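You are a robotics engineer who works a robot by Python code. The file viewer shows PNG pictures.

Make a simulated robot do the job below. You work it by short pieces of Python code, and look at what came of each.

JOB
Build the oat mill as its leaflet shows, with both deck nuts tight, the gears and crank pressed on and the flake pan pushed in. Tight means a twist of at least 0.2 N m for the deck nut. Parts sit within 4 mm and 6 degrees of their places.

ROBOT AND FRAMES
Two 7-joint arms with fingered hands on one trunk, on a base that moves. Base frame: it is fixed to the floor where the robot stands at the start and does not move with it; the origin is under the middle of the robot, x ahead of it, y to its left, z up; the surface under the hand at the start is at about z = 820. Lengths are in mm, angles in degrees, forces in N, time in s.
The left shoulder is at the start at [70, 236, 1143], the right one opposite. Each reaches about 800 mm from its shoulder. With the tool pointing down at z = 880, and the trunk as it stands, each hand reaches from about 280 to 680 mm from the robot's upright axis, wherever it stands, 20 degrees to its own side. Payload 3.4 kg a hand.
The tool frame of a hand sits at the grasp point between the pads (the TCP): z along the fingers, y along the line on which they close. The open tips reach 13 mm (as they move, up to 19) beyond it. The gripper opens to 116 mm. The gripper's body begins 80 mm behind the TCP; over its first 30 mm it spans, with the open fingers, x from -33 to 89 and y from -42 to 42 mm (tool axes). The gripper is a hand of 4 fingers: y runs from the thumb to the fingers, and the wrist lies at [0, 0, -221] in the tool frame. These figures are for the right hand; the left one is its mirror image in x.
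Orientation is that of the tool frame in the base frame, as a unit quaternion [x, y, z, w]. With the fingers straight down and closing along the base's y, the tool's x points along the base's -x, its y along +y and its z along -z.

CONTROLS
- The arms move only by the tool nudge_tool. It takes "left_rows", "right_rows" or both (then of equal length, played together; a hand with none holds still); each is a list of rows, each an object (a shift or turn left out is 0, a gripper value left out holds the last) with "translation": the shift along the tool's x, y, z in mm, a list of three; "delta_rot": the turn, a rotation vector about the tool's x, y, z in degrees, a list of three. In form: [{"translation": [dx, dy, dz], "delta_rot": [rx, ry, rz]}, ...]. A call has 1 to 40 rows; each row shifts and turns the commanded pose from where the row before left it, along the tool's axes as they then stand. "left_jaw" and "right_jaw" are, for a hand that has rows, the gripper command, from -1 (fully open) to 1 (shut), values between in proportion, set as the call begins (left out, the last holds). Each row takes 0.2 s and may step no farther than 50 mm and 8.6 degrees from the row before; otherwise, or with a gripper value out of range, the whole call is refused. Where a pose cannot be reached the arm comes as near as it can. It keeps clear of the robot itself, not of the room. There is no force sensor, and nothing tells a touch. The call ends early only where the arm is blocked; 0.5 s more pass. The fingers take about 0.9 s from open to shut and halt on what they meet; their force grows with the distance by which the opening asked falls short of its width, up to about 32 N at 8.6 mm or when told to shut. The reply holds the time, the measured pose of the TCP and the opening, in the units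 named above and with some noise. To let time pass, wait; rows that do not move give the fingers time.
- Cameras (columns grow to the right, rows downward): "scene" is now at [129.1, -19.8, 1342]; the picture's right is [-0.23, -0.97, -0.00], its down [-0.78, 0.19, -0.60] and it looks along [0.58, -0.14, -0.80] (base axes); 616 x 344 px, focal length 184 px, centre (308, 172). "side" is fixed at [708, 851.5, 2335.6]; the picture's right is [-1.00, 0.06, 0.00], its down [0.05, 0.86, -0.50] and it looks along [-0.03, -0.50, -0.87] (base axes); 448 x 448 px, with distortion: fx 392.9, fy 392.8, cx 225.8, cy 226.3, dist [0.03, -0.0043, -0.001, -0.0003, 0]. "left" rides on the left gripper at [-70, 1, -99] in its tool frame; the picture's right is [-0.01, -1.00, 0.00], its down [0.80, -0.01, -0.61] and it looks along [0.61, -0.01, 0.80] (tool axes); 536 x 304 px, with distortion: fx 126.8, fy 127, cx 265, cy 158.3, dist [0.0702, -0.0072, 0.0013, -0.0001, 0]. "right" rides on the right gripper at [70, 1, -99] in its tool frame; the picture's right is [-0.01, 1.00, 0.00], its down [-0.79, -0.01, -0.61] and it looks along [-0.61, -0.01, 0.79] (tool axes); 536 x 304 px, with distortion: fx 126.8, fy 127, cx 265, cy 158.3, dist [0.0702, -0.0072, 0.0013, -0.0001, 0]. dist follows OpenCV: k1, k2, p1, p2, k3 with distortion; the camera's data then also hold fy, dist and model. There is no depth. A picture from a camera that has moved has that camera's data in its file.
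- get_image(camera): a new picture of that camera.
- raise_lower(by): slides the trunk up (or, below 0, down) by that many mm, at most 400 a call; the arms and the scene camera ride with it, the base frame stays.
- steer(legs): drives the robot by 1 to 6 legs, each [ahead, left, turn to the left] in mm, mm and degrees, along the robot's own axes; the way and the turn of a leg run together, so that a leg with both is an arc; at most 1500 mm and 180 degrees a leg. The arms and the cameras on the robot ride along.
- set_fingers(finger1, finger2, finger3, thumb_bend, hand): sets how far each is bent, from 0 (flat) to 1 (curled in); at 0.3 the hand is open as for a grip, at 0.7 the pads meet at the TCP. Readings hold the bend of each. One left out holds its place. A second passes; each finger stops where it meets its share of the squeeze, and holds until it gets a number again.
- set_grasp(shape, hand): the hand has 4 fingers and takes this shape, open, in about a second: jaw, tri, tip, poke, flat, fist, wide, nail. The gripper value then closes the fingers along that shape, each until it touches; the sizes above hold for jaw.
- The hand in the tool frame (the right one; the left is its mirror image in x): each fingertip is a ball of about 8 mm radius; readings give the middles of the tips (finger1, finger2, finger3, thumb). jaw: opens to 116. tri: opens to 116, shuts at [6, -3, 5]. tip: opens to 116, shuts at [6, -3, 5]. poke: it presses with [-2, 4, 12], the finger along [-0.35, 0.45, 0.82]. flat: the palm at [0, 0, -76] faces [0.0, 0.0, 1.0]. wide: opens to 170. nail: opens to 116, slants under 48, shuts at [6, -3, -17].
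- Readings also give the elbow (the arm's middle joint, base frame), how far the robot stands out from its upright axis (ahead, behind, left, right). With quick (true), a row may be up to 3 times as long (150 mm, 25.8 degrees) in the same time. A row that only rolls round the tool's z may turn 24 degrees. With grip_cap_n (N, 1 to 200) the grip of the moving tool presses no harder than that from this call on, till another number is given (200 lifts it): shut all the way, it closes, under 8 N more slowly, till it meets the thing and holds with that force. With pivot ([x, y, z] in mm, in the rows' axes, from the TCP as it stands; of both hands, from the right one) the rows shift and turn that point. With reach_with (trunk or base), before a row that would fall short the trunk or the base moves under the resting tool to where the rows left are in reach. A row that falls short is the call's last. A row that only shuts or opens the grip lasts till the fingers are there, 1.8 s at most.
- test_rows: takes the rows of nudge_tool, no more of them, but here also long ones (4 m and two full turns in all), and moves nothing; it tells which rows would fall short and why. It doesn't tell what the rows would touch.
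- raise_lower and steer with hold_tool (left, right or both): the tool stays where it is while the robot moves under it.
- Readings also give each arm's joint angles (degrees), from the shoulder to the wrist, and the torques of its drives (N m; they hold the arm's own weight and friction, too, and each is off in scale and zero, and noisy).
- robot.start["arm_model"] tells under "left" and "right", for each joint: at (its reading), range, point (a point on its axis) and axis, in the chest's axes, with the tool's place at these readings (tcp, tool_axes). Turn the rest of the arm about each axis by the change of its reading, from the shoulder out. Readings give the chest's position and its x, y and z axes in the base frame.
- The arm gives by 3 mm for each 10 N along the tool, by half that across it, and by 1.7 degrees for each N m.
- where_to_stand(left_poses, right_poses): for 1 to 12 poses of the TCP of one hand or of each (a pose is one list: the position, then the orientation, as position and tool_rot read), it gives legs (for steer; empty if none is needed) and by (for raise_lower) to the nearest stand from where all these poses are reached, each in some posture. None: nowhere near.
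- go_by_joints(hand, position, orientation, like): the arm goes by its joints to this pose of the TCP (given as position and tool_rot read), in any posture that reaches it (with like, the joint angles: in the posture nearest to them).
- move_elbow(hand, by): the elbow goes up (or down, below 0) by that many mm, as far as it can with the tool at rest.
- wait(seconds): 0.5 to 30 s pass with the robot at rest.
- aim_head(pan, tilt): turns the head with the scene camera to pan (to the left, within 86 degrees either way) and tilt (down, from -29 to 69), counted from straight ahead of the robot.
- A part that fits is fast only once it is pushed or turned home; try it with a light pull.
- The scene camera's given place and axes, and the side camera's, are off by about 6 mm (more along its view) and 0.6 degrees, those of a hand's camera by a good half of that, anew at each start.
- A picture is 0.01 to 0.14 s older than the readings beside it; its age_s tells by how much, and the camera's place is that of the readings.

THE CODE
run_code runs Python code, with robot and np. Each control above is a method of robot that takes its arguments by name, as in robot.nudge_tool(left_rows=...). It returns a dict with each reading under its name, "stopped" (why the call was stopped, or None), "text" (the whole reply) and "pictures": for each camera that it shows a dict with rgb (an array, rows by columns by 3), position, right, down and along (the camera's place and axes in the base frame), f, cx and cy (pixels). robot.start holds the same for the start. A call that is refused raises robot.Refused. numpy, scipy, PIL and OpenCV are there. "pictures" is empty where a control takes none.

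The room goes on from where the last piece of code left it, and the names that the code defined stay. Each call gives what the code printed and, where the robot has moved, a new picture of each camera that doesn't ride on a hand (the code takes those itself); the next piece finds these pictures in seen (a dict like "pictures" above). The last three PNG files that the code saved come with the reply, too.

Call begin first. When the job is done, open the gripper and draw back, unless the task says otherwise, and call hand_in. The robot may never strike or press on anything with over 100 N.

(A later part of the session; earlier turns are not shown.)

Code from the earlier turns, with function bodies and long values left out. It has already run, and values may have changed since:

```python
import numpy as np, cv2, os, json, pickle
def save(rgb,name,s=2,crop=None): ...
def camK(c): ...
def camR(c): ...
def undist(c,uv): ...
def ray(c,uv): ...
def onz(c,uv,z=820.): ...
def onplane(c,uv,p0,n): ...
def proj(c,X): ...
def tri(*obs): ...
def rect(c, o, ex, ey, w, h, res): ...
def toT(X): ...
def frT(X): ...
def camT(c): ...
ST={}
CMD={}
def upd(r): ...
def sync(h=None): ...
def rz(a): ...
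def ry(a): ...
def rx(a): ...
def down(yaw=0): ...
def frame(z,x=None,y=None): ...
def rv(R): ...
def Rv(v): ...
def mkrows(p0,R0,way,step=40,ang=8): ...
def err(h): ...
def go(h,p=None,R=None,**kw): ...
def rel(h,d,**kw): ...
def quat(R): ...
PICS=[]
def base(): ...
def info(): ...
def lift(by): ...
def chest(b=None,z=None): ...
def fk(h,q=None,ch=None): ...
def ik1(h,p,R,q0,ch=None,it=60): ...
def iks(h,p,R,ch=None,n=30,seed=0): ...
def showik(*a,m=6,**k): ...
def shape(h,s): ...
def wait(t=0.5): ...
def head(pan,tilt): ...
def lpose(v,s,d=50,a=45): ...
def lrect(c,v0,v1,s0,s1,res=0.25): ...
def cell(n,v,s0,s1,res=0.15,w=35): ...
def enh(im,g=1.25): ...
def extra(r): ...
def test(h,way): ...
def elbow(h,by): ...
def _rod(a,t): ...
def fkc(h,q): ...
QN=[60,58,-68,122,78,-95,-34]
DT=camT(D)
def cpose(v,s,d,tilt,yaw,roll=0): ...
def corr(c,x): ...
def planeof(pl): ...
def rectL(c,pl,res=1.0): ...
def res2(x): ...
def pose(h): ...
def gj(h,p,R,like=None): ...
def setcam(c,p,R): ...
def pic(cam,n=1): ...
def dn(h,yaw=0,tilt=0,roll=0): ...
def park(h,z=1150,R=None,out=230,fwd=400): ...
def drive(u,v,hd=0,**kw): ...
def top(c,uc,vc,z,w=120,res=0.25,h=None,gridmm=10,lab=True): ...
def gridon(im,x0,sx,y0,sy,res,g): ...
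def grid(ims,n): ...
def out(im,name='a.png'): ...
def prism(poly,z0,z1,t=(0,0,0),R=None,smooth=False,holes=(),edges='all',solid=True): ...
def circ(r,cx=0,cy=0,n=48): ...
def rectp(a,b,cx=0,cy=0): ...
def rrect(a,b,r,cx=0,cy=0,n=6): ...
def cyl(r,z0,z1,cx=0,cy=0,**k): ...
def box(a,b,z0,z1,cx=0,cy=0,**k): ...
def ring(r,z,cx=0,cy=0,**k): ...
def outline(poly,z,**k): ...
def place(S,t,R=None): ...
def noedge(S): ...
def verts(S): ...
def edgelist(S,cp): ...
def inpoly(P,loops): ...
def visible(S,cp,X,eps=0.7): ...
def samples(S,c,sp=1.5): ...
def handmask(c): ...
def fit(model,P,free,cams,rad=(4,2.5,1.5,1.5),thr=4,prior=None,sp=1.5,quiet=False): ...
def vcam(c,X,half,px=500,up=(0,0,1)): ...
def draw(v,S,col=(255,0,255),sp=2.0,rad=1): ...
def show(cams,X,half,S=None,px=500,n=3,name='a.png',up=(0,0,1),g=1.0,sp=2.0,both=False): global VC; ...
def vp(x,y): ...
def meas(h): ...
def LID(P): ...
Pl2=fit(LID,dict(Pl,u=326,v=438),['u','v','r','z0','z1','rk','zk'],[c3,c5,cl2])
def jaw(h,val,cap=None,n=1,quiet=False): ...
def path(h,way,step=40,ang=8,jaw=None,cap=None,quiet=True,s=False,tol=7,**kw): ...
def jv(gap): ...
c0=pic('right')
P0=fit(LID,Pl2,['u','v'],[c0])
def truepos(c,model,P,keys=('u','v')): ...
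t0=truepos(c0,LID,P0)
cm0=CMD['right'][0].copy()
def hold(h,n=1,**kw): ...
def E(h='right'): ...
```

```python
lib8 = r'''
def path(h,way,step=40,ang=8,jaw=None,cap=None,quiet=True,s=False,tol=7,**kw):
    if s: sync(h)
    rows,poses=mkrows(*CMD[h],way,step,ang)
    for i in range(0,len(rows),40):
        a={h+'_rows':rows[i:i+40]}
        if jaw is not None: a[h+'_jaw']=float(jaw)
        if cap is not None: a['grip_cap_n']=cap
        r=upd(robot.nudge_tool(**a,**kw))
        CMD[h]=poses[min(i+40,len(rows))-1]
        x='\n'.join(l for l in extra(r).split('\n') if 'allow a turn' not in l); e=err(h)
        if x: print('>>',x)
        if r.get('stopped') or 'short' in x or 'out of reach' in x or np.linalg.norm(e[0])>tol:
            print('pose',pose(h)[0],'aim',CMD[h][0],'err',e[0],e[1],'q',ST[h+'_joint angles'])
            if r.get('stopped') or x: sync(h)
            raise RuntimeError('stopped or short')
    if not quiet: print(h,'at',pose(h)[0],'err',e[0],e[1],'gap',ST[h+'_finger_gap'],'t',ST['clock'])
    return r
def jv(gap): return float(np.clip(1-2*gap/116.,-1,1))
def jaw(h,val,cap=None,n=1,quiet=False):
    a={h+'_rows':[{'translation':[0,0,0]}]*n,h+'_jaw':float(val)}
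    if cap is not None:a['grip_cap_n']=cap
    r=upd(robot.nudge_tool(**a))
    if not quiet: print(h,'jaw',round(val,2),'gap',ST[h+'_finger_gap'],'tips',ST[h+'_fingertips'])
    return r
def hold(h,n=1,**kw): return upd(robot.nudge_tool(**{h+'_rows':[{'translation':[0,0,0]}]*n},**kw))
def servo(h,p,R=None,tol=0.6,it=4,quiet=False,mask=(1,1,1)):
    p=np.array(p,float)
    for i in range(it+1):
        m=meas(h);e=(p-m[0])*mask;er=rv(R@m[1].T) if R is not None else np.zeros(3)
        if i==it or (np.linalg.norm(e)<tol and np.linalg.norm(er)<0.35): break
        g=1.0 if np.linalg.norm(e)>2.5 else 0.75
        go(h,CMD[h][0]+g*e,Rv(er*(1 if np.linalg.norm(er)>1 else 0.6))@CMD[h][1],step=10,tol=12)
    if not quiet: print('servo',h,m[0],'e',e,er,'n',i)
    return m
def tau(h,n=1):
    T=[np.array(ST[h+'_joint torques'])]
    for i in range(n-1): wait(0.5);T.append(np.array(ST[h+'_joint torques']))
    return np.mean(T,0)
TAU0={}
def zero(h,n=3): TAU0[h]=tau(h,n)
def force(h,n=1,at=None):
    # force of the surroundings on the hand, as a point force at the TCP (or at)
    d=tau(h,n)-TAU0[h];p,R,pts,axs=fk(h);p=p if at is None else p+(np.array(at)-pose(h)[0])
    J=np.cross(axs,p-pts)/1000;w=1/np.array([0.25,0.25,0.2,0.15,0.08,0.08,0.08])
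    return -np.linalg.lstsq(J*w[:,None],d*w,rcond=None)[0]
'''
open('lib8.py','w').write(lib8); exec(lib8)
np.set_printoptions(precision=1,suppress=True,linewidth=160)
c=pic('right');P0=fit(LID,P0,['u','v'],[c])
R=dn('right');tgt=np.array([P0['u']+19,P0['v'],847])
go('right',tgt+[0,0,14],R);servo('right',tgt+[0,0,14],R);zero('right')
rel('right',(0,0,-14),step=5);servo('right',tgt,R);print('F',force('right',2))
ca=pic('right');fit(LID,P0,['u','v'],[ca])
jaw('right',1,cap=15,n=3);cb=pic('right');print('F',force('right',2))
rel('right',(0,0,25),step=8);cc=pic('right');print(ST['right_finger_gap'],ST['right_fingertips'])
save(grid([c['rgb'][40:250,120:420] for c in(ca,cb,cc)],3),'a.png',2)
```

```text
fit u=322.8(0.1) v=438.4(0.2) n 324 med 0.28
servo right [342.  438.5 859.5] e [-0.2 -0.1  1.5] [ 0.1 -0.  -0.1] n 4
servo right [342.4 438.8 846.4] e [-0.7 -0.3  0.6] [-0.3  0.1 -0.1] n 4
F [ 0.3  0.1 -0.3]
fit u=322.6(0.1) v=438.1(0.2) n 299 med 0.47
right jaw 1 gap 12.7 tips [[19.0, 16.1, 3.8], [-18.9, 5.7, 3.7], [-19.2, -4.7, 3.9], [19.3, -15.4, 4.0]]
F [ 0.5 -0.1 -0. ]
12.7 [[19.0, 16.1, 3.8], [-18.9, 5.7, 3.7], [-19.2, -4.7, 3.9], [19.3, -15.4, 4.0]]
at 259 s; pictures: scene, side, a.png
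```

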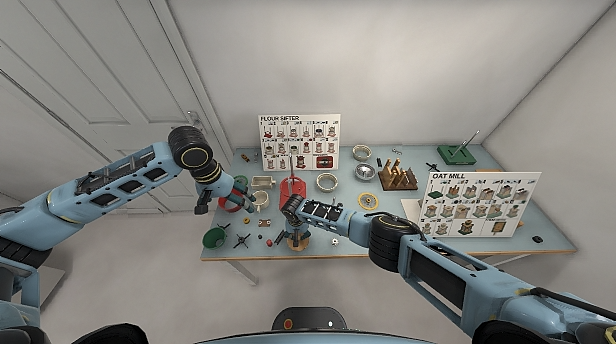

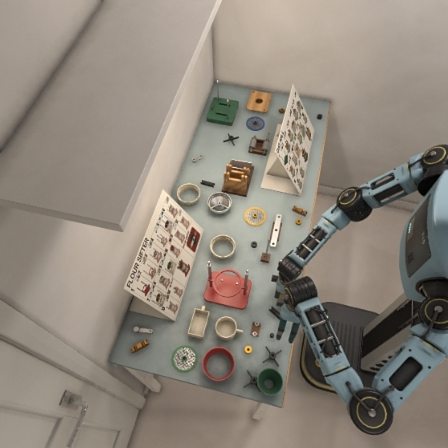

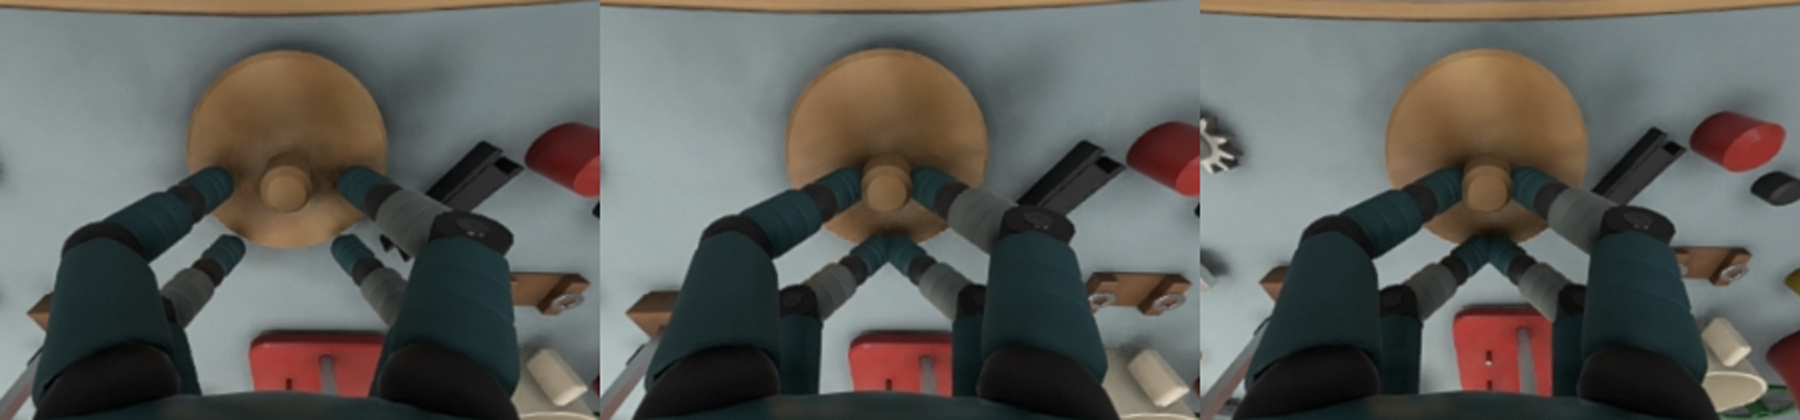

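```python
path('right',[([338,438,900],None),([338,170,900],None),([342,170,862],None)],step=25)
servo('right',[342,170,857],dn('right'),tol=1.2);zero('right')
for i in range(8):
    rel('right',(0,0,-2));F=force('right');m=meas('right');print(CMD['right'][0][2].round(1),m[0],F)
    if F[2]>2.5 or m[0][2]<844.5: break
```

```text
servo right [342.5 169.5 856.9] e [-0.5  0.5  0.1] [ 0.2 -0.   0. ] n 1
855.2 [342.8 170.4 854.6] [-0.4 -0.2  1.6]
853.2 [343.4 169.3 852.5] [-0.3 -0.2  1.1]
851.2 [343.3 169.6 849. ] [-0.4 -0.2  1.4]
849.2 [343.5 168.8 847.9] [-0.3 -0.3  1.5]
847.2 [343.  168.9 845.4] [ 0.6 -0.6  2.3]
845.2 [343.5 168.9 845.3] [-1.2 -0.4  6.2]
at 269 s; pictures: scene, side
```

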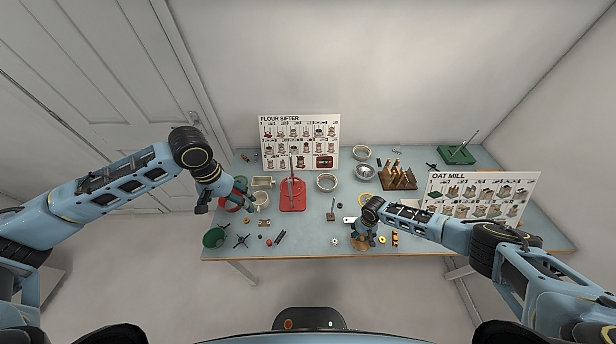

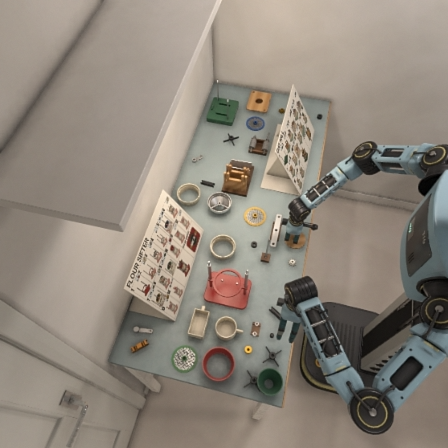

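```python
rel('right',(0,0,1));jaw('right',jv(50),n=2);rel('right',(0,0,60),step=20)
c=pic('right');Plid=fit(LID,dict(P0,u=324,v=169),['u','v'],[c])
path('right',[([330,200,1120],None),([300,330,1120],dn('right'))],jaw=jv(20))
# left camera looks toward -v at the right hand
go('left',[300,560,1190],dn('left',-90));wait()
ca=pic('left',2);print(ca['along'],ca['position']);tr=meas('right')
im=rect(ca,tr[0]+[-150,0,300],(1,0,0),(0,0,-1),300,340,0.4).copy();im=gridon(im,150,-1,-300,1,0.4,20)
go('right',None,dn('right',90));wait();cb=pic('left',2);tr=meas('right')
im2=rect(cb,tr[0]+[-150,0,300],(1,0,0),(0,0,-1),300,340,0.4).copy();im2=gridon(im2,-150,1,-300,1,0.4,20)
out(np.hstack([im,im2]),'a.png');save(np.vstack([ca['rgb'],cb['rgb']])[::-1,::-1],'b.png',2)
```

```text
right jaw 0.14 gap 40.7 tips [[18.7, 25.8, 2.1], [-18.6, 22.8, 2.7], [-19.0, -22.7, 3.1], [19.0, -27.7, 4.4]]
fit u=323.6(0.1) v=175.7(0.2) n 356 med 0.34
[ 0.  -0.6 -0.8] [ 300.9  626.9 1286.7]
at 284 s; pictures: scene, side, a.png, b.png
```

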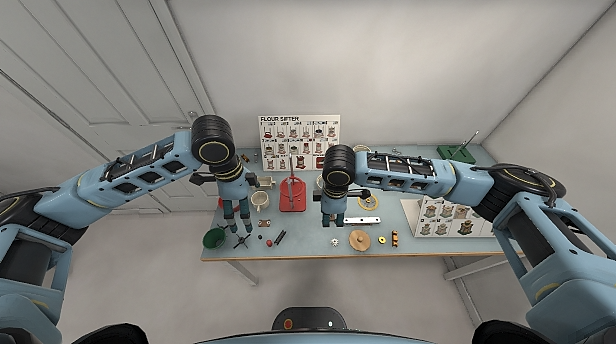

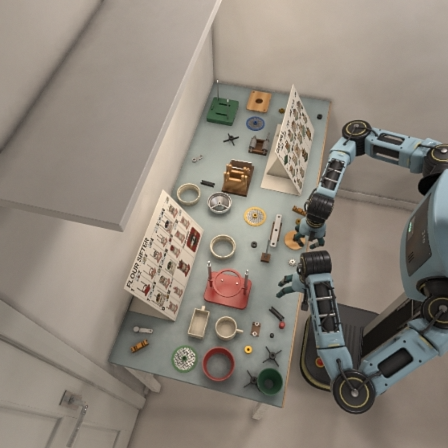

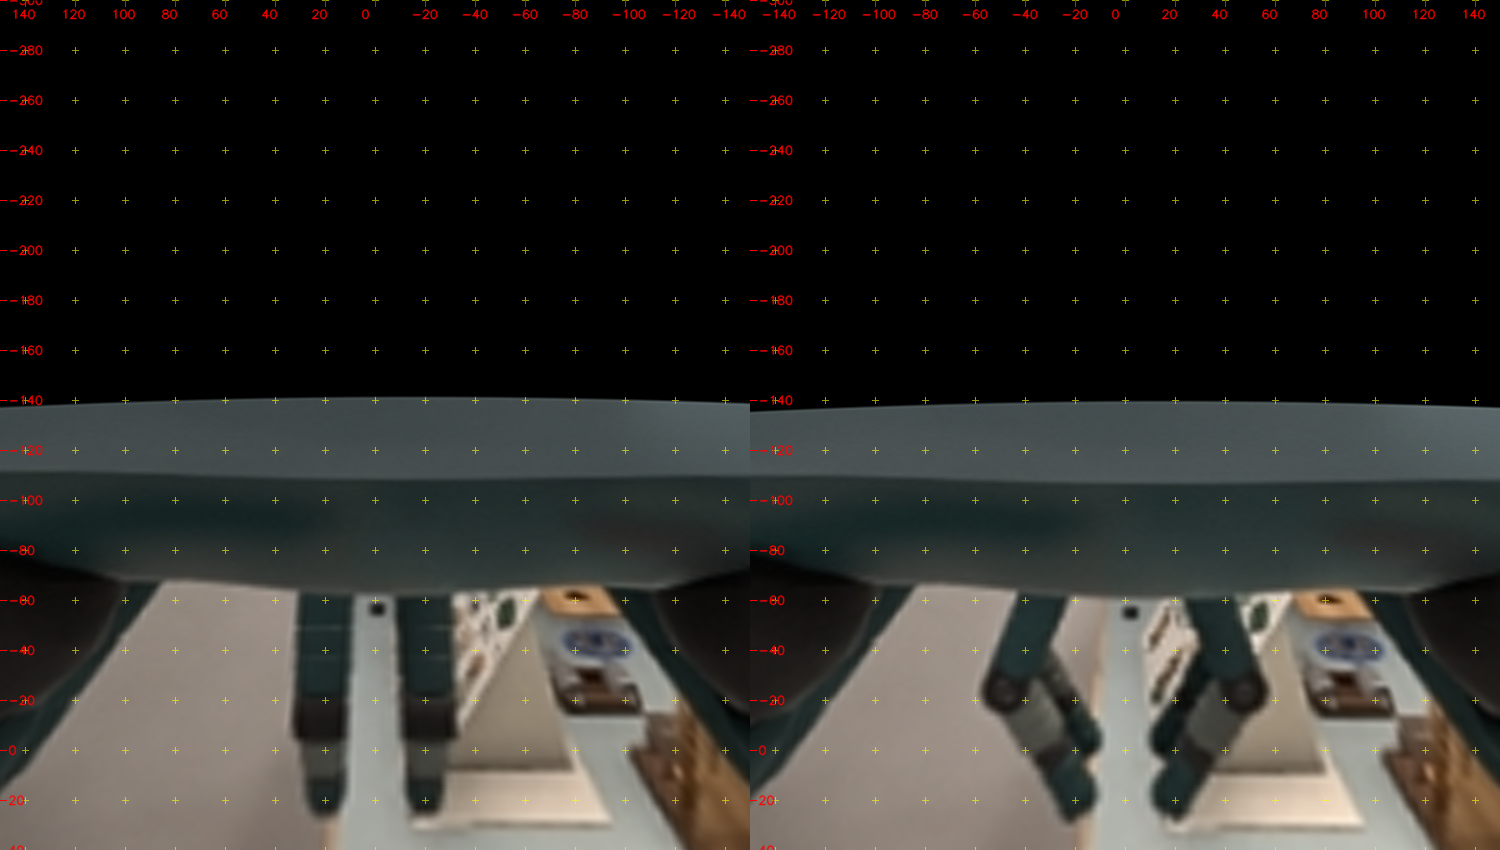

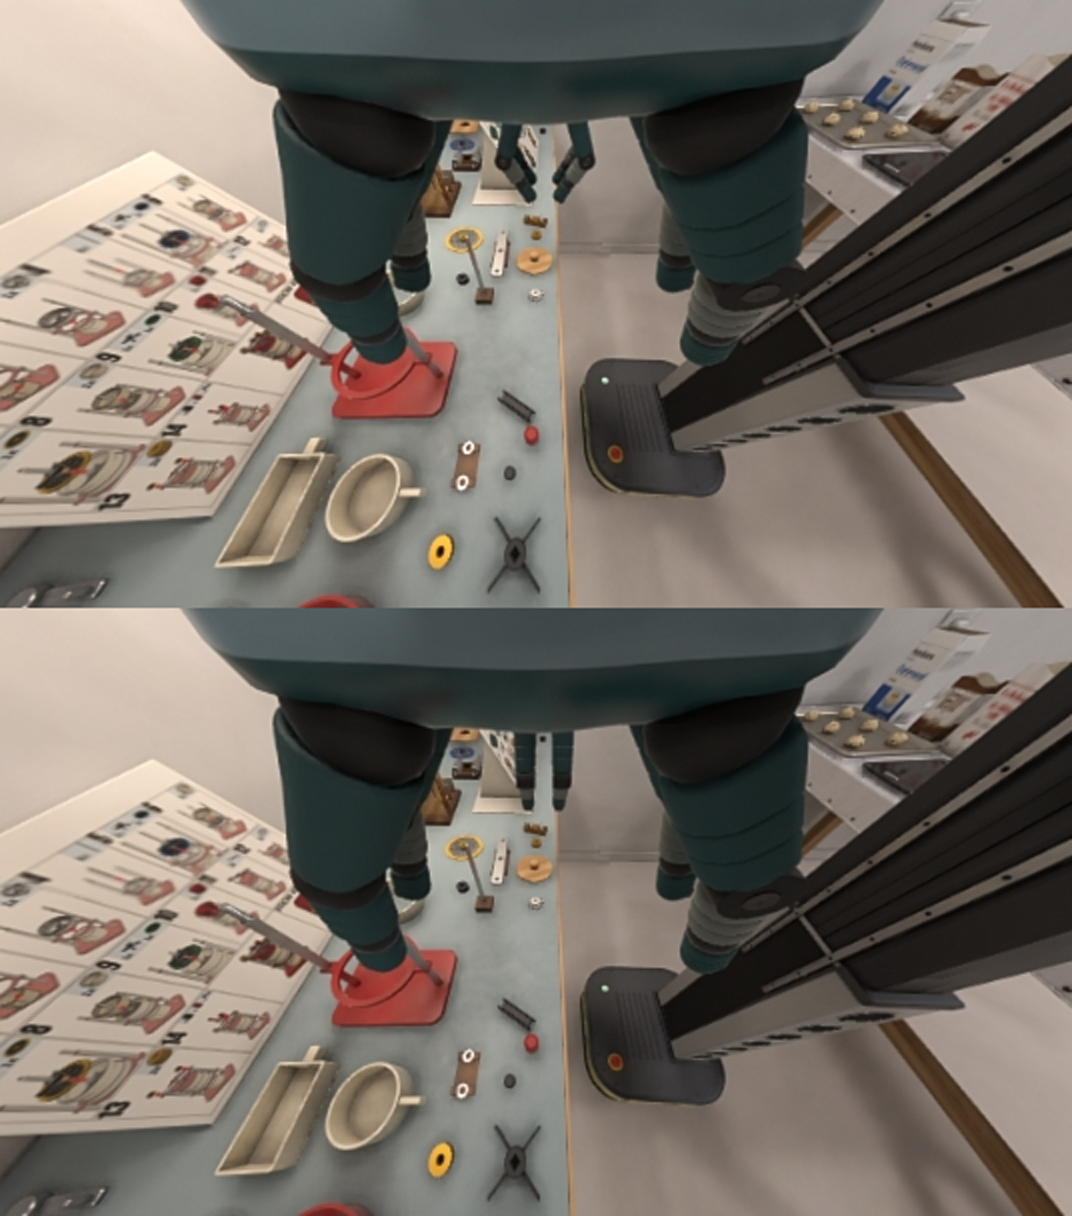

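```python
go('right',[300,250,1170],dn('right'))
Rl=rx(-50)@dn('left',-90)
if test('left',[(np.array([300,480,1190]),Rl)]):
    go('left',[300,480,1190],Rl);wait()
    ca=pic('left',2);print(ca['along'],ca['position']);tr=meas('right')
    im=rect(ca,tr[0]+[-150,0,300],(1,0,0),(0,0,-1),300,340,0.4).copy();im=gridon(im,150,-1,-300,1,0.4,20)
    go('right',None,dn('right',90));wait();cb=pic('left',2);tr=meas('right')
    im2=rect(cb,tr[0]+[-150,0,300],(1,0,0),(0,0,-1),300,340,0.4).copy();im2=gridon(im2,-150,1,-300,1,0.4,20)
    out(np.hstack([im,im2]),'a.png');save(np.vstack([ca['rgb'],cb['rgb']])[::-1,::-1],'b.png',2)
    b=base();im=rect(ca,[b[0]-300,b[1]+70,1700],(1,0,0),(0,0,-1),600,1000,1).copy();out(gridon(im,-300,1,1700,-1,1,50),'c.png')
```

```text
every row is in reach
[ 0. -1. -0.] [ 299.6  593.7 1200.7]
at 293 s; pictures: scene, side, a.png, b.png, c.png
```

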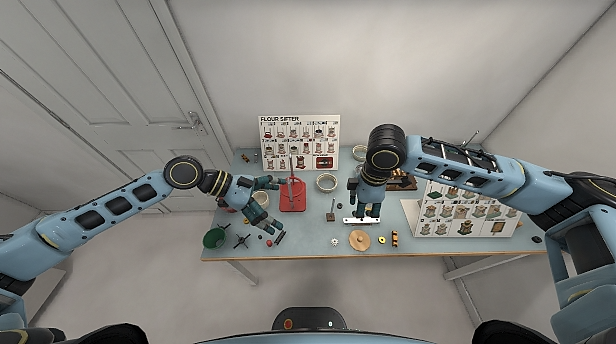

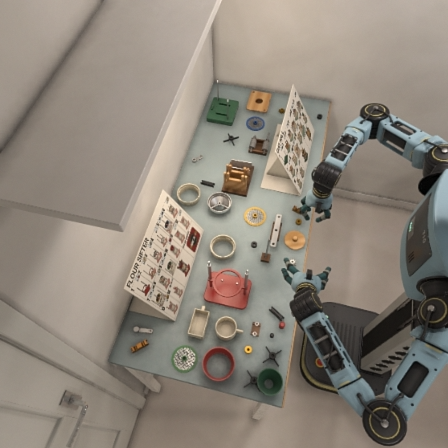

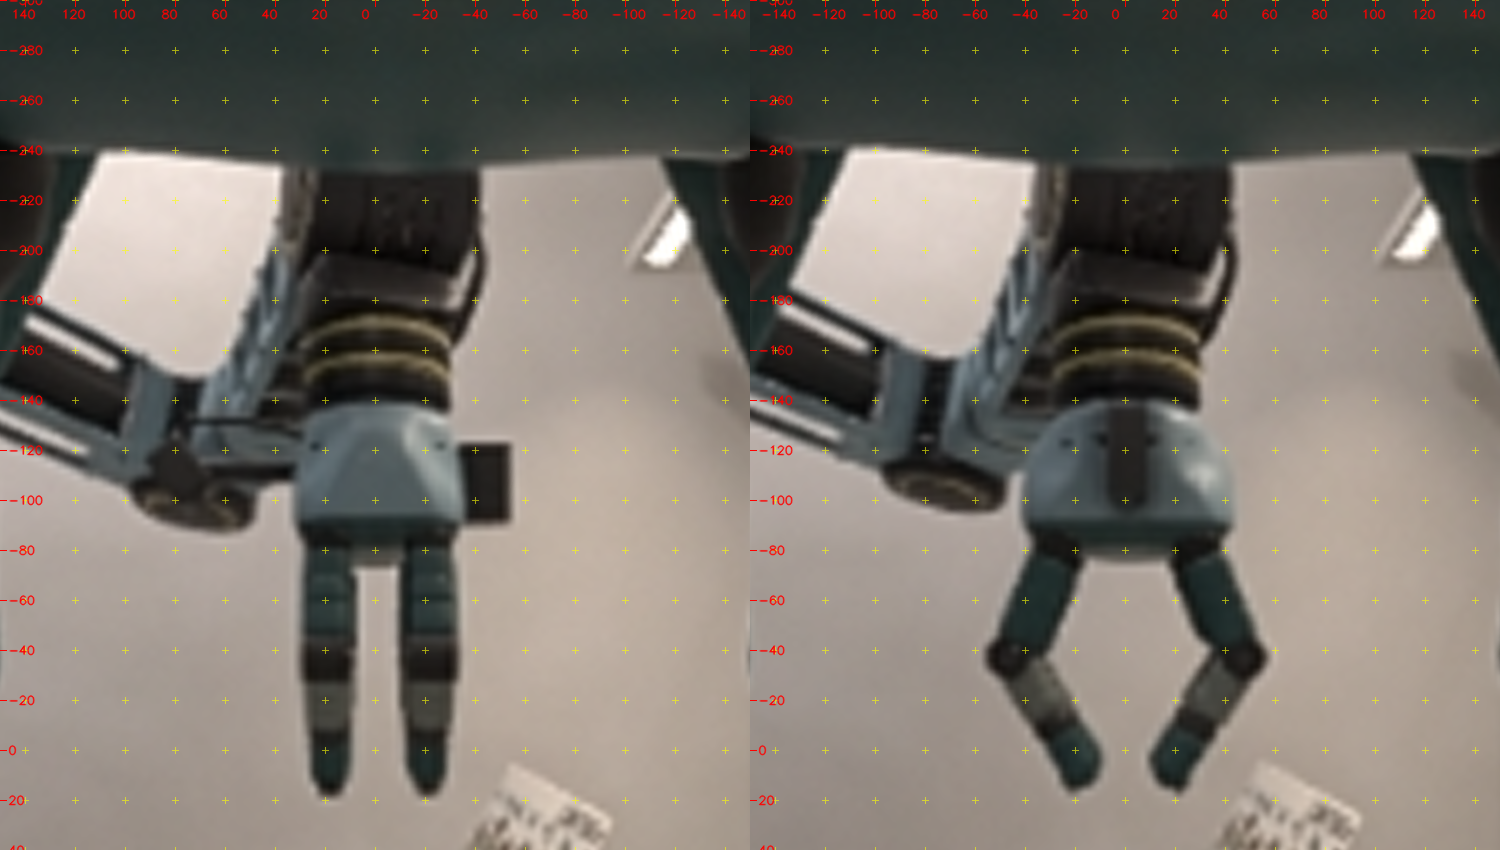

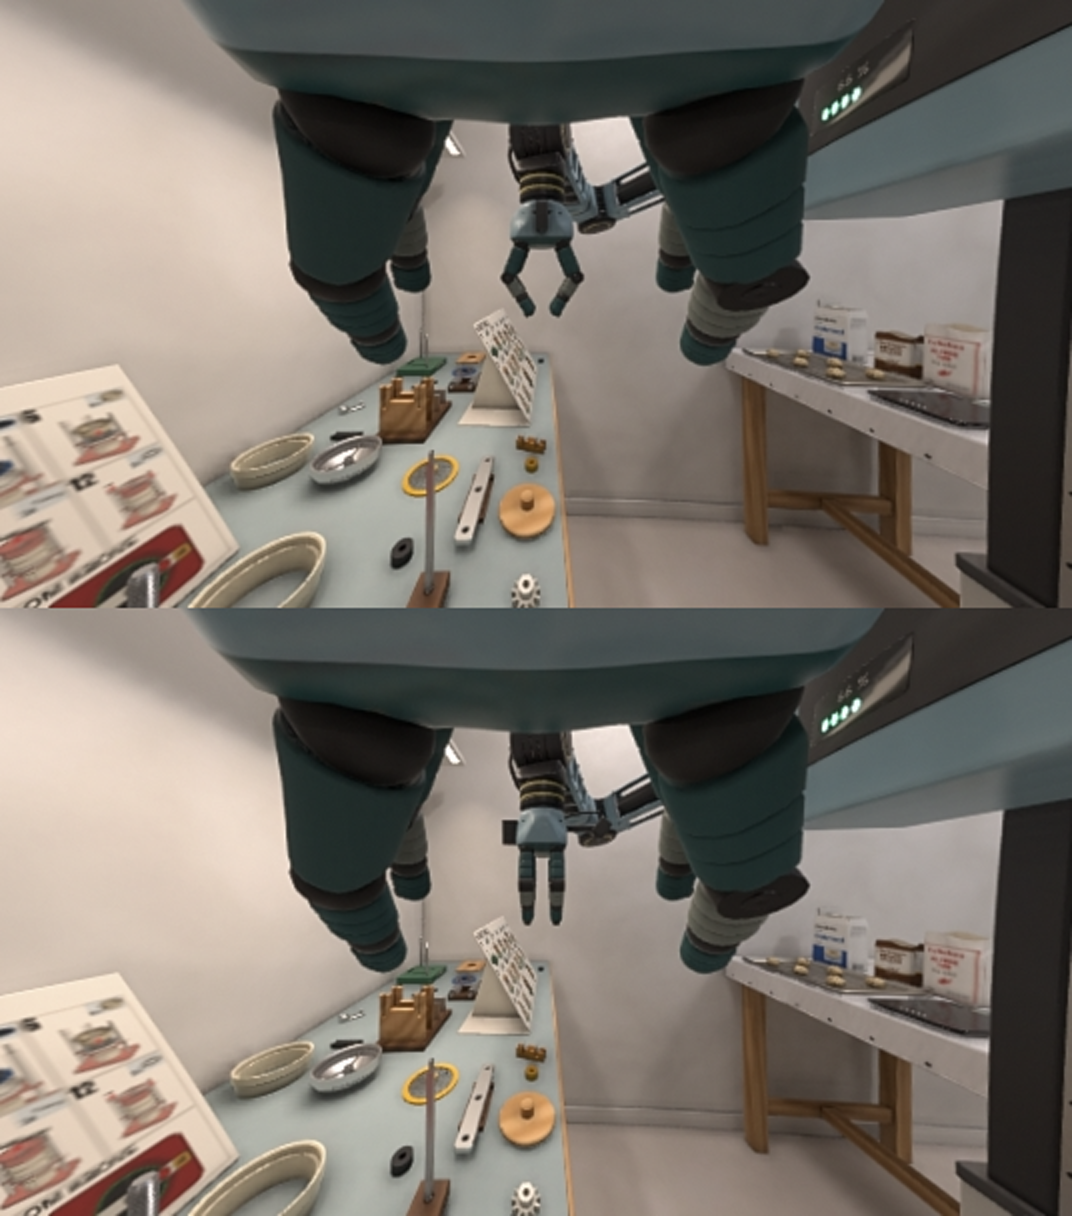

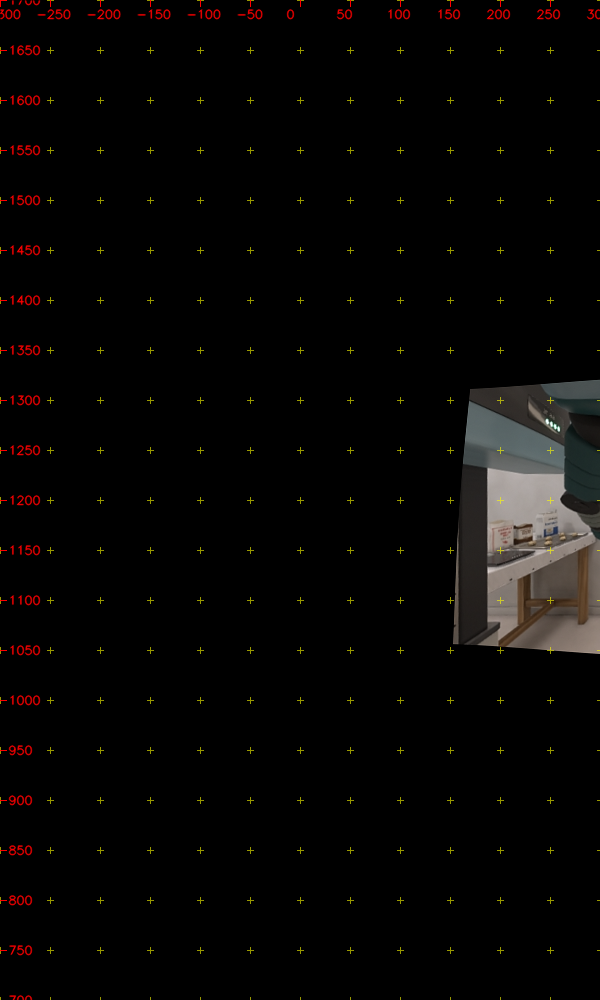

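```python
go('left',[300,600,1190],dn('left',-90));park('left',1170);go('right',None,dn('right'),jaw=-1,cap=200);park('right',1170)
# mast corners seen from the side camera at the start (robot axis at 4,2; heading 17)
for uv in [(1068/3,862/3),(1045/3,770/3),(1132/3,866/3)]:
    for z in (200,300):
        X=onz(DT,uv,z);print(z,rz(-17)@(X-[4,2,0]))
for uv in [(1072-958,608-552),(1072-957,608-556)]:
    X,e=tri((ca,np.array(uv)/2),(PICS[[i for i,c in enumerate(PICS) if c['name']=='left' and abs(c['position'][2]-1286.7)<1][0]],np.array([1072-800,608-300])/2));print(X-[base()[0],base()[1],0],e)
for (u,v,hd,z) in [(170,-230,30,1380),(190,-250,35,1380),(170,-250,40,1350)]:
    ch=chest([u,v,hd],z)
    print(u,v,hd,z)
    for tz in(845,1150):
        for yaw in (90,-90):
            q,ok=ik1('right',np.array([820,-515,tz]),dn('right',yaw),QN,ch);print('  ',tz,yaw,ok,q.round(0),fk('right',q,ch)[2][3])
```

```text
200 [-93.6  70.6 200. ]
300 [-56.4 107.2 300. ]
200 [ -91.7 -124.5  200. ]
300 [-54.6 -78.7 300. ]
200 [-213.    85.3  200. ]
300 [-170.2  121.3  300. ]
[  99.    26.3 1026.6] [35.2 12.3]
[  91.1   20.9 1019. ] [34.6 12.3]
170 -230 30 1380
   845 90 False [  41.   53.  -72.   36.   90.  -53. -170.] [ 558.3 -509.7 1246. ]
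   845 -90 False [ 45.  41. -66.  11.  92. -57.  -7.] [ 569.9 -454.3 1231.8]
   1150 90 True [  62.   83.  -61.   77.   87.  -91. -158.] [ 528.5 -604.4 1367.4]
   1150 -90 True [ 57.  83. -55.  77.  86. -92.  22.] [ 528.5 -604.2 1364.6]
190 -250 35 1380
   845 90 True [  37.   63.  -78.   47.  100.  -48. -167.] [ 589.6 -538.4 1265.3]
   845 -90 True [ 34.  62. -73.  47.  97. -49.  13.] [ 586.7 -539.4 1261.2]
   1150 90 True [  58.   97.  -63.   88.   94.  -85. -153.] [ 537.8 -628.2 1395.4]
   1150 -90 True [ 52.  97. -58.  88.  95. -84.  27.] [ 538.  -627.7 1398.8]
170 -250 40 1350
   845 90 True [  37.   72.  -81.   51.  107.  -48. -169.] [ 587.7 -533.5 1263.5]
   845 -90 True [ 34.  72. -77.  51. 106. -49.  11.] [ 586.2 -534.3 1261.2]
   1150 90 True [  59.  102.  -63.   84.   97.  -88. -157.] [ 530.3 -609.8 1379.7]
   1150 -90 True [ 50. 104. -56.  84.  99. -86.  23.] [ 530.3 -608.3 1389. ]
at 302 s; pictures: scene, side
```

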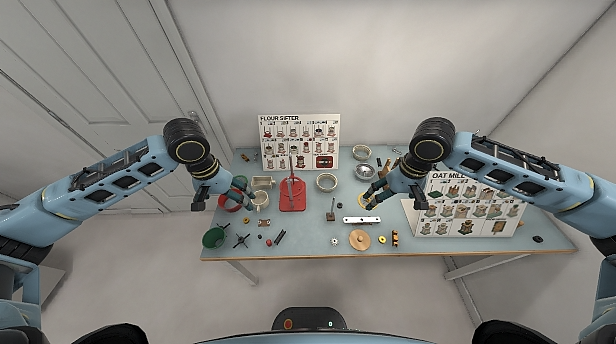

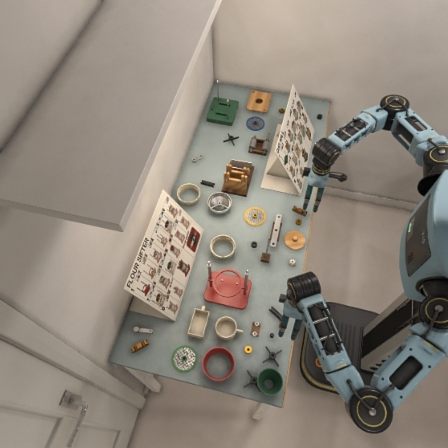

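```python
def turn(hd):
    b=base();r=upd(robot.steer(legs=[[0,0,float(hd-b[2])]]));x=extra(r)
    if x:print('>>',x)
    wait();sync()
drive(-60,100,0)
turn(40);drive(60,-150,40);info()
cr=pic('right');head(-45,55);save(cr['rgb'][::-1,::-1],'a.png',3)
```

```text
base [-59.9 101.1  -1. ]
base [  61.5 -151.4   39.3]
base [  61.5 -151.4   39.3] chest z 1420.0 travel [-926.0, 14.0] t 310.6
left [ 225.4  278.3 1171.1] z [0.001, 0.003, -1.0] x [0.775, 0.633, 0.002] elbow [ -73.4  335.4 1348.9] q [56.5, 60.8, -58.2, 122.6, 77.3, -99.7, -33.9] gap 115.6 jaw
right [ 519.7  -79.6 1170.5] z [-0.004, 0.003, -1.0] x [-0.77, -0.639, 0.001] elbow [ 520.2 -386.4 1374.2] q [67.7, 64.4, -71.3, 122.5, 81.3, -93.6, -33.9] gap 115.9 jaw
at 312 s; pictures: scene, side, a.png
```

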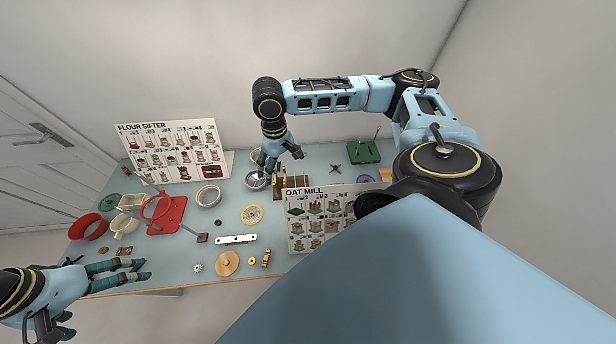

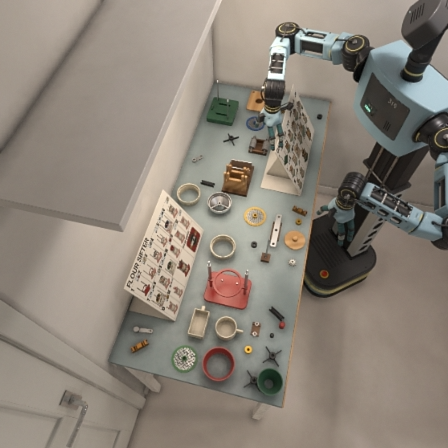

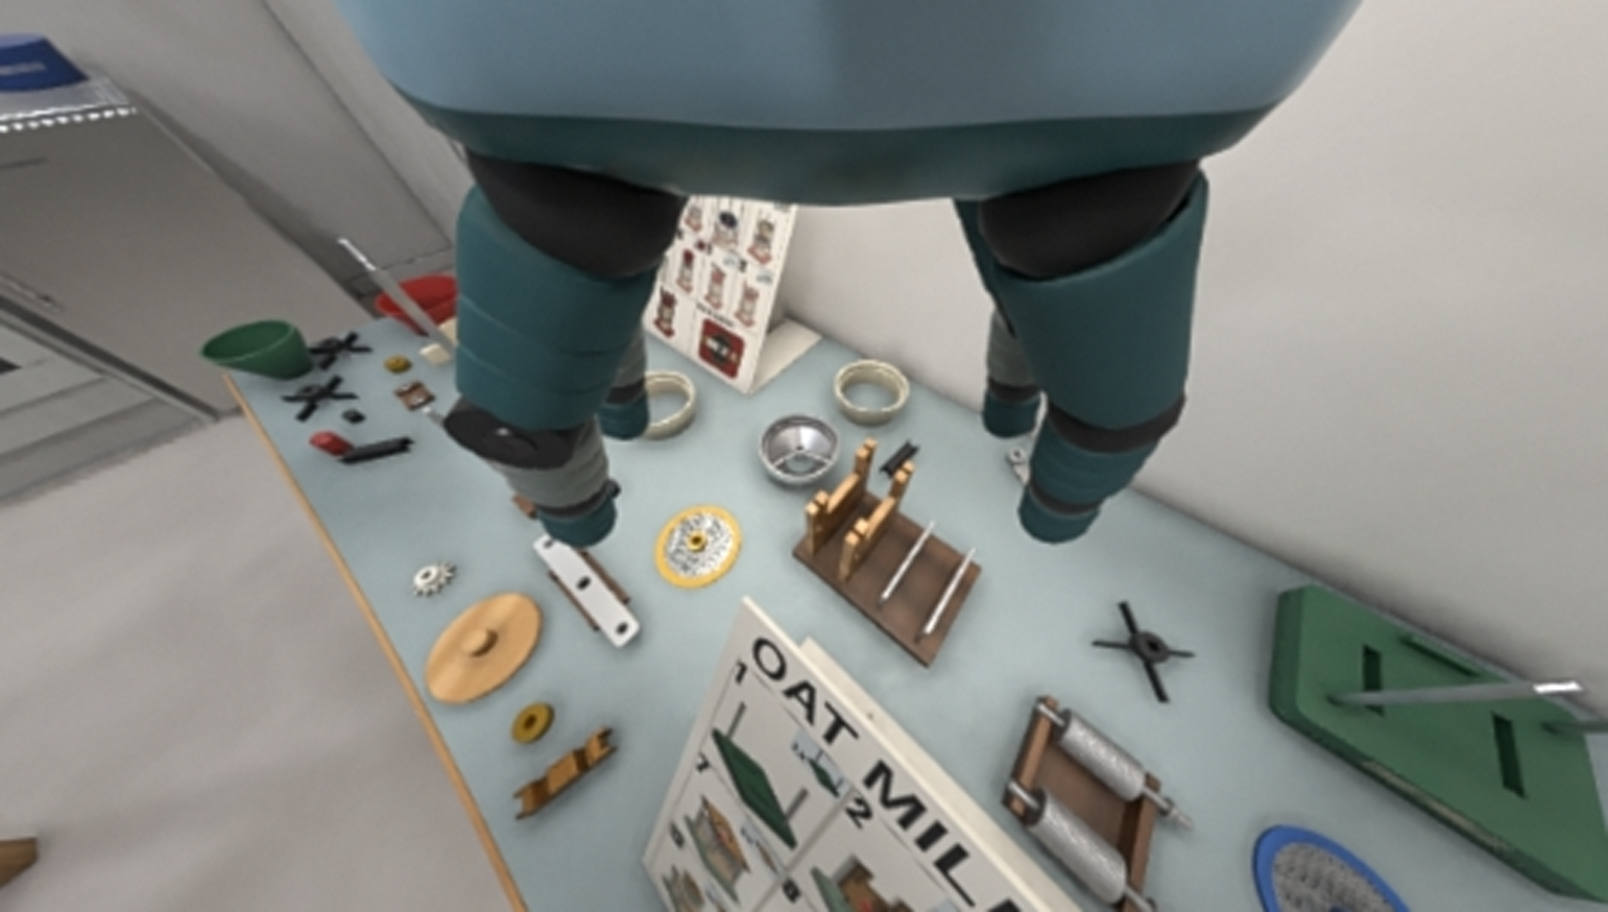

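```python
drive(195,-215,40);info()
views=[([740,-400,1100],dn('right',0)),([760,-510,1050],dn('right',0)),([790,-470,1040],dn('right',-60)),([790,-510,1030],dn('right',-90))]
if test('right',[(np.array([700,-300,1170]),dn('right',0))]+[(np.array(p,float),R) for p,R in views]):
    go('right',[700,-300,1170],dn('right',0))
    BV=[]
    for p,R in views:
        go('right',p,R);wait();BV.append(pic('right',2));print(toT(ST['right_elbow']),ST['right_joint angles'])
    save(grid([c['rgb'][::-1,::-1] for c in BV],2),'a.png',1.8)
    out(grid([top(c,815,-510,845,240,0.4,200,20) for c in BV],2),'b.png')
```

```text
base [ 199.3 -216.2   39.6]
base [ 199.3 -216.2   39.6] chest z 1420.0 travel [-926.0, 14.0] t 314.8
left [ 360.8  216.1 1170.8] z [0.003, 0.004, -1.0] x [0.772, 0.636, 0.004] elbow [  62.   274.6 1345.9] q [56.5, 60.8, -58.2, 122.6, 77.3, -99.8, -33.9] gap 115.6 jaw
right [ 655.1 -140.2 1168.2] z [-0.004, 0.003, -1.0] x [-0.768, -0.64, 0.001] elbow [ 658.7 -446.5 1375.1] q [67.7, 64.4, -71.3, 122.5, 81.3, -93.6, -33.9] gap 115.9 jaw
every row is in reach
[ 540.7 -588.2 1453.2] [56.2, 107.8, -80.9, 116.5, 88.4, -64.6, -40.4]
[ 530.8 -593.6 1459.1] [52.6, 109.9, -91.8, 99.6, 97.4, -51.3, -63.4]
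[ 561.3 -572.6 1435.5] [50.0, 101.5, -85.8, 94.8, 95.6, -54.4, 1.5]
[ 556.8 -580.5 1439.2] [52.2, 103.0, -91.8, 90.5, 99.6, -51.1, 23.7]
at 326 s; pictures: scene, side, a.png, b.png
```

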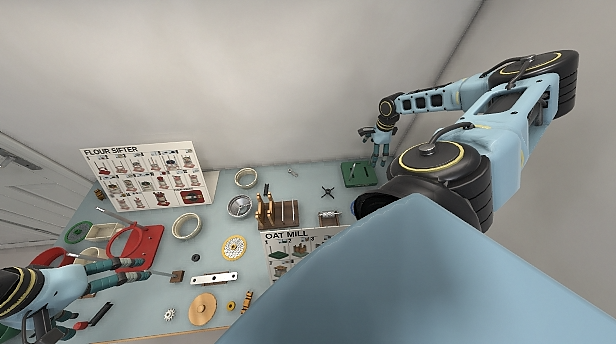

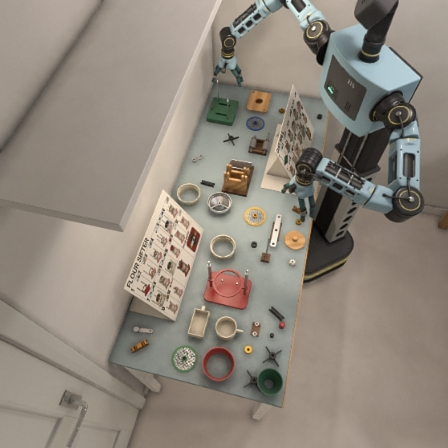

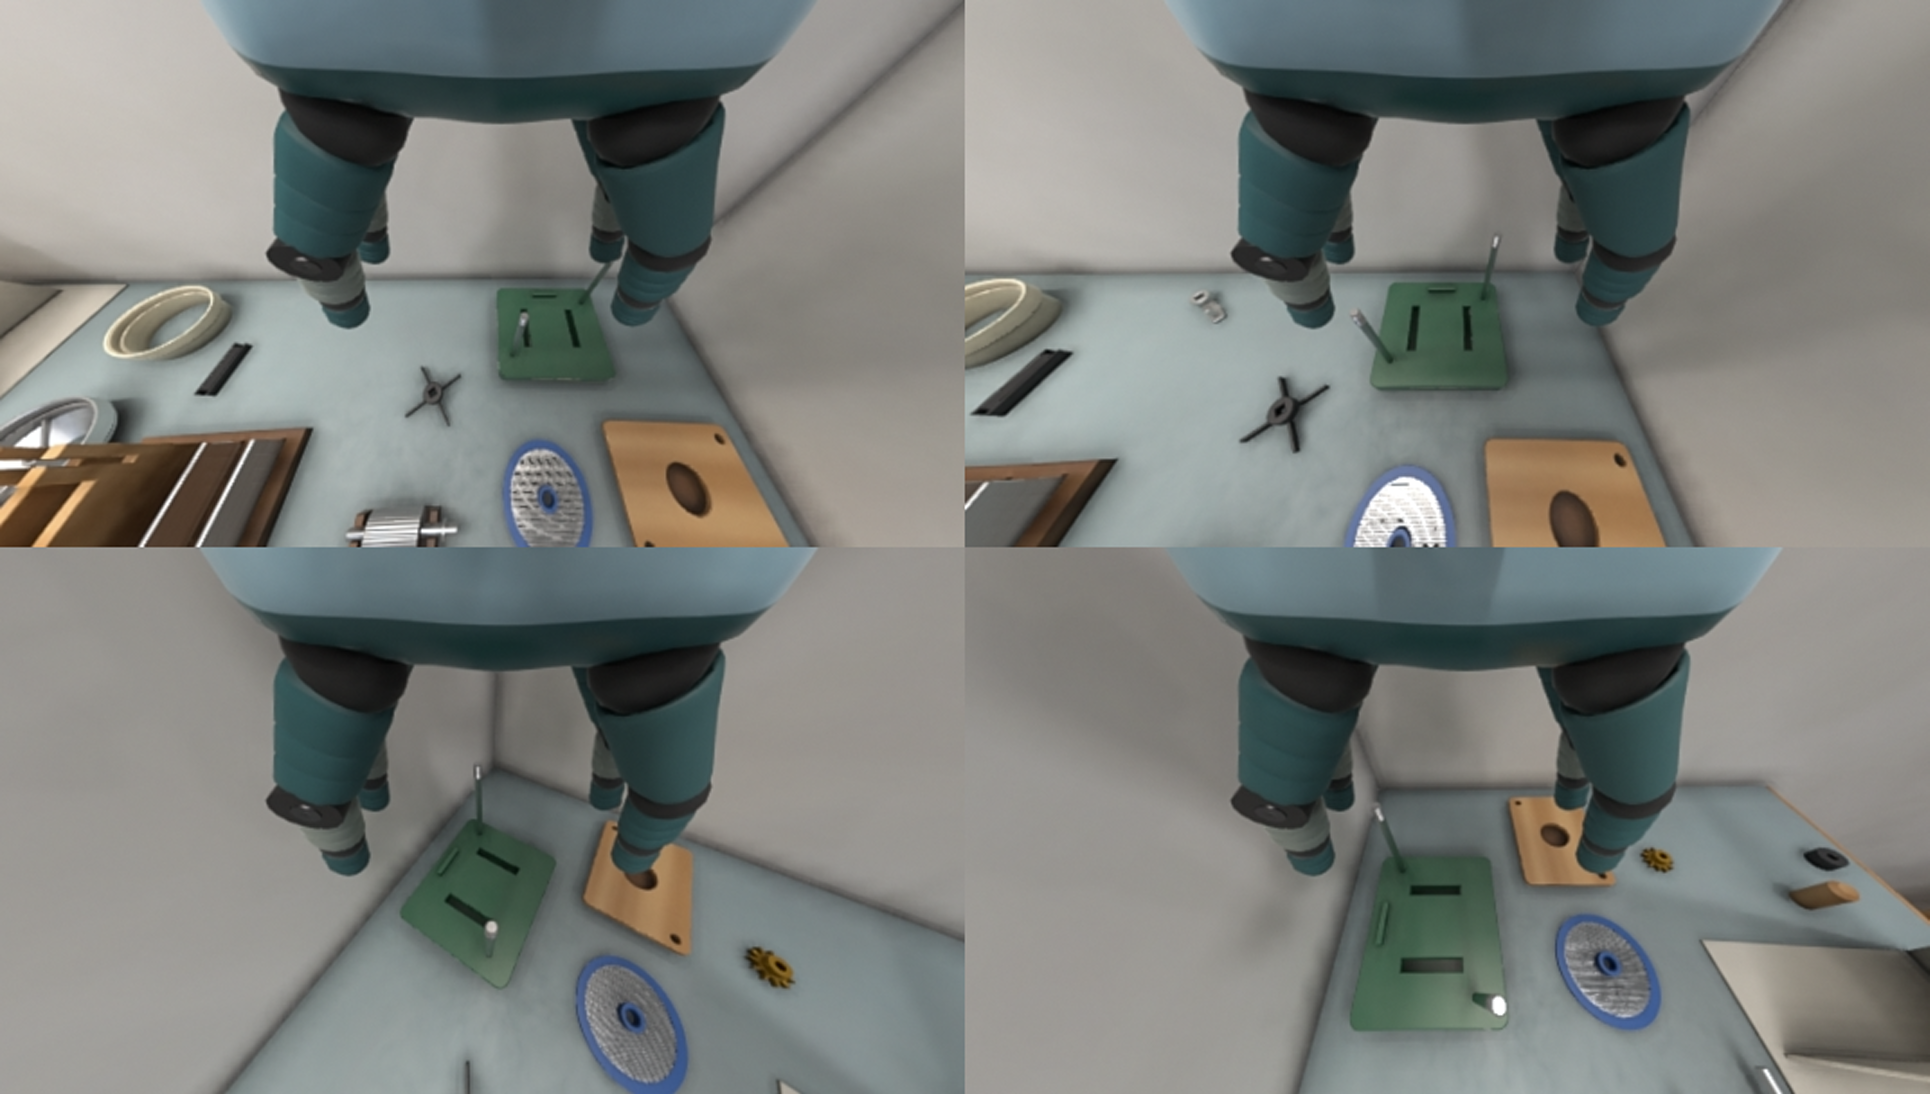

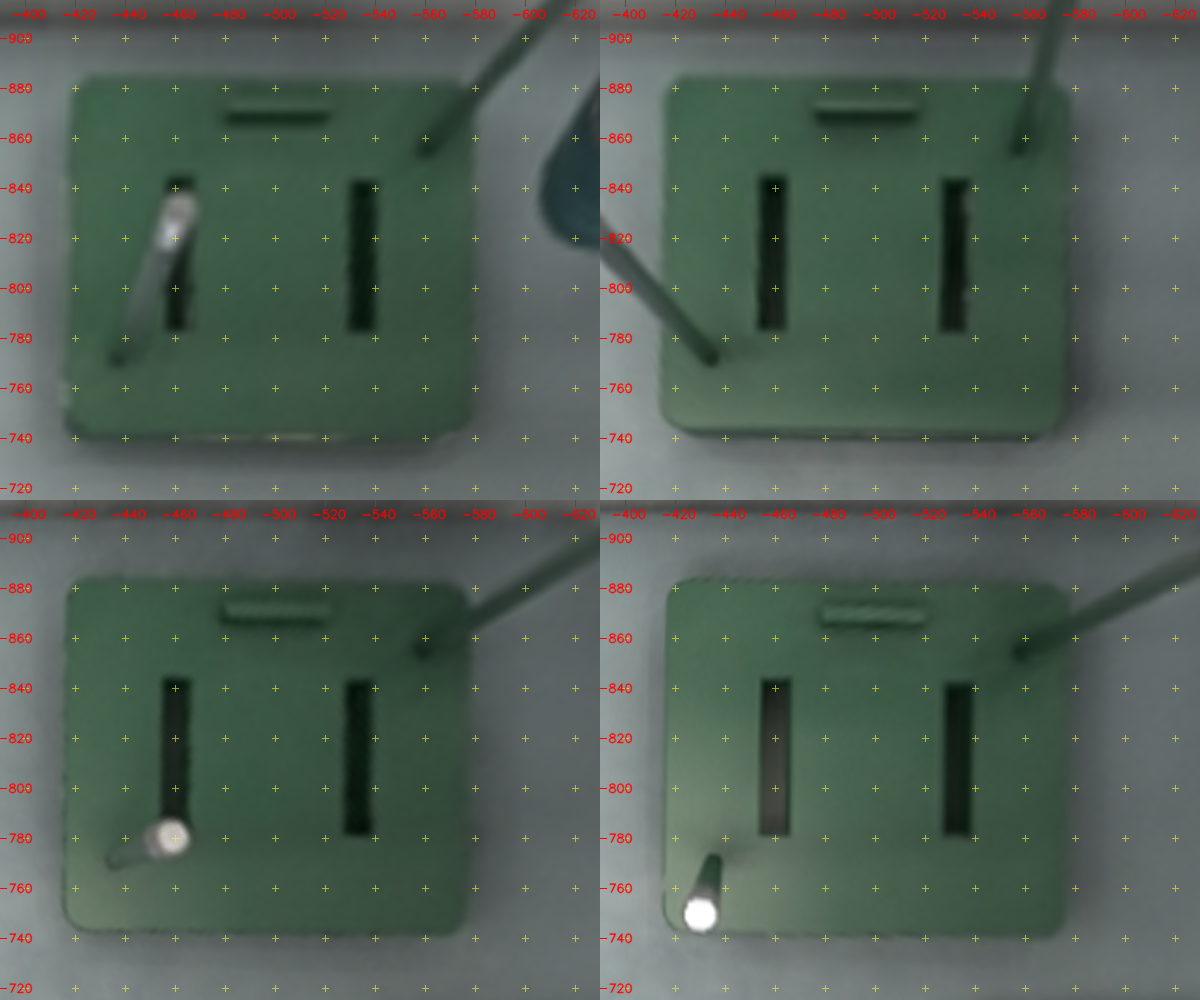

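```python
def BASE(P):
    zt=P['zt']
    S=[prism(rrect(P['a'],P['b'],P['rc']),820,zt,smooth=True,edges='top'),
       outline(rectp(P['sl'],P['sw'],0,P['sy']),zt),outline(rectp(P['sl'],P['sw'],0,-P['sy']),zt),
       cyl(P['rr'],zt,P['zr'],P['rx'],-P['ry'],edges='topside'),cyl(P['rr'],zt,P['zr'],-P['rx'],P['ry'],edges='topside'),
       box(P['tw'],20,zt,zt+P['th'],P['tx'],0,edges=P.get('te','none'))]
    return place(S,(P['u'],P['v'],0),rz(P['yaw']))
PB=dict(u=813,v=-496,yaw=0,a=70,b=80,rc=10,zt=841,sl=30.5,sw=5.7,sy=36.5,rr=3.5,zr=990,rx=41,ry=61,tx=55,tw=2,th=6)
PB=fit(BASE,PB,['u','v','yaw','a','b','zt','sl','sw','sy','rr','zr','rx','ry'],BV,prior={'zr':15},thr=3)
PB=fit(BASE,dict(PB,te='all'),['tx','tw','th'],BV,rad=(2,1.5),thr=3)
show(BV,(813,-496,890),(130,120),BASE(PB),px=900,n=2,g=1.4,sp=3)
print('wall',onz(BV[3],(536-(1340-965)/1.8,304-(940-547)/1.8)),onz(BV[1],(536-(1300-965)/1.8,304-272/1.8)))
```

```text
fit u=811.5(0.1) v=-495.8(0.1) yaw=-0.9(0.2) a=70.8(0.2) b=80.6(0.2) zt=848.2(0.6) sl=30.8(0.4) sw=5.7(0.2) sy=36.3(0.2) rr=3.3(0.1) zr=982.9(0.5) rx=41.8(0.2) ry=59.7(0.2) n 3800 med 0.13
fit tx=54.4(0.6) tw=-0.3(0.4) th=4.6(1.3) n 4112 med 0.13
wall [ 922.6 -488.4  820. ] [ 925.9 -252.9  820. ]
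at 326 s; pictures: a.png
```

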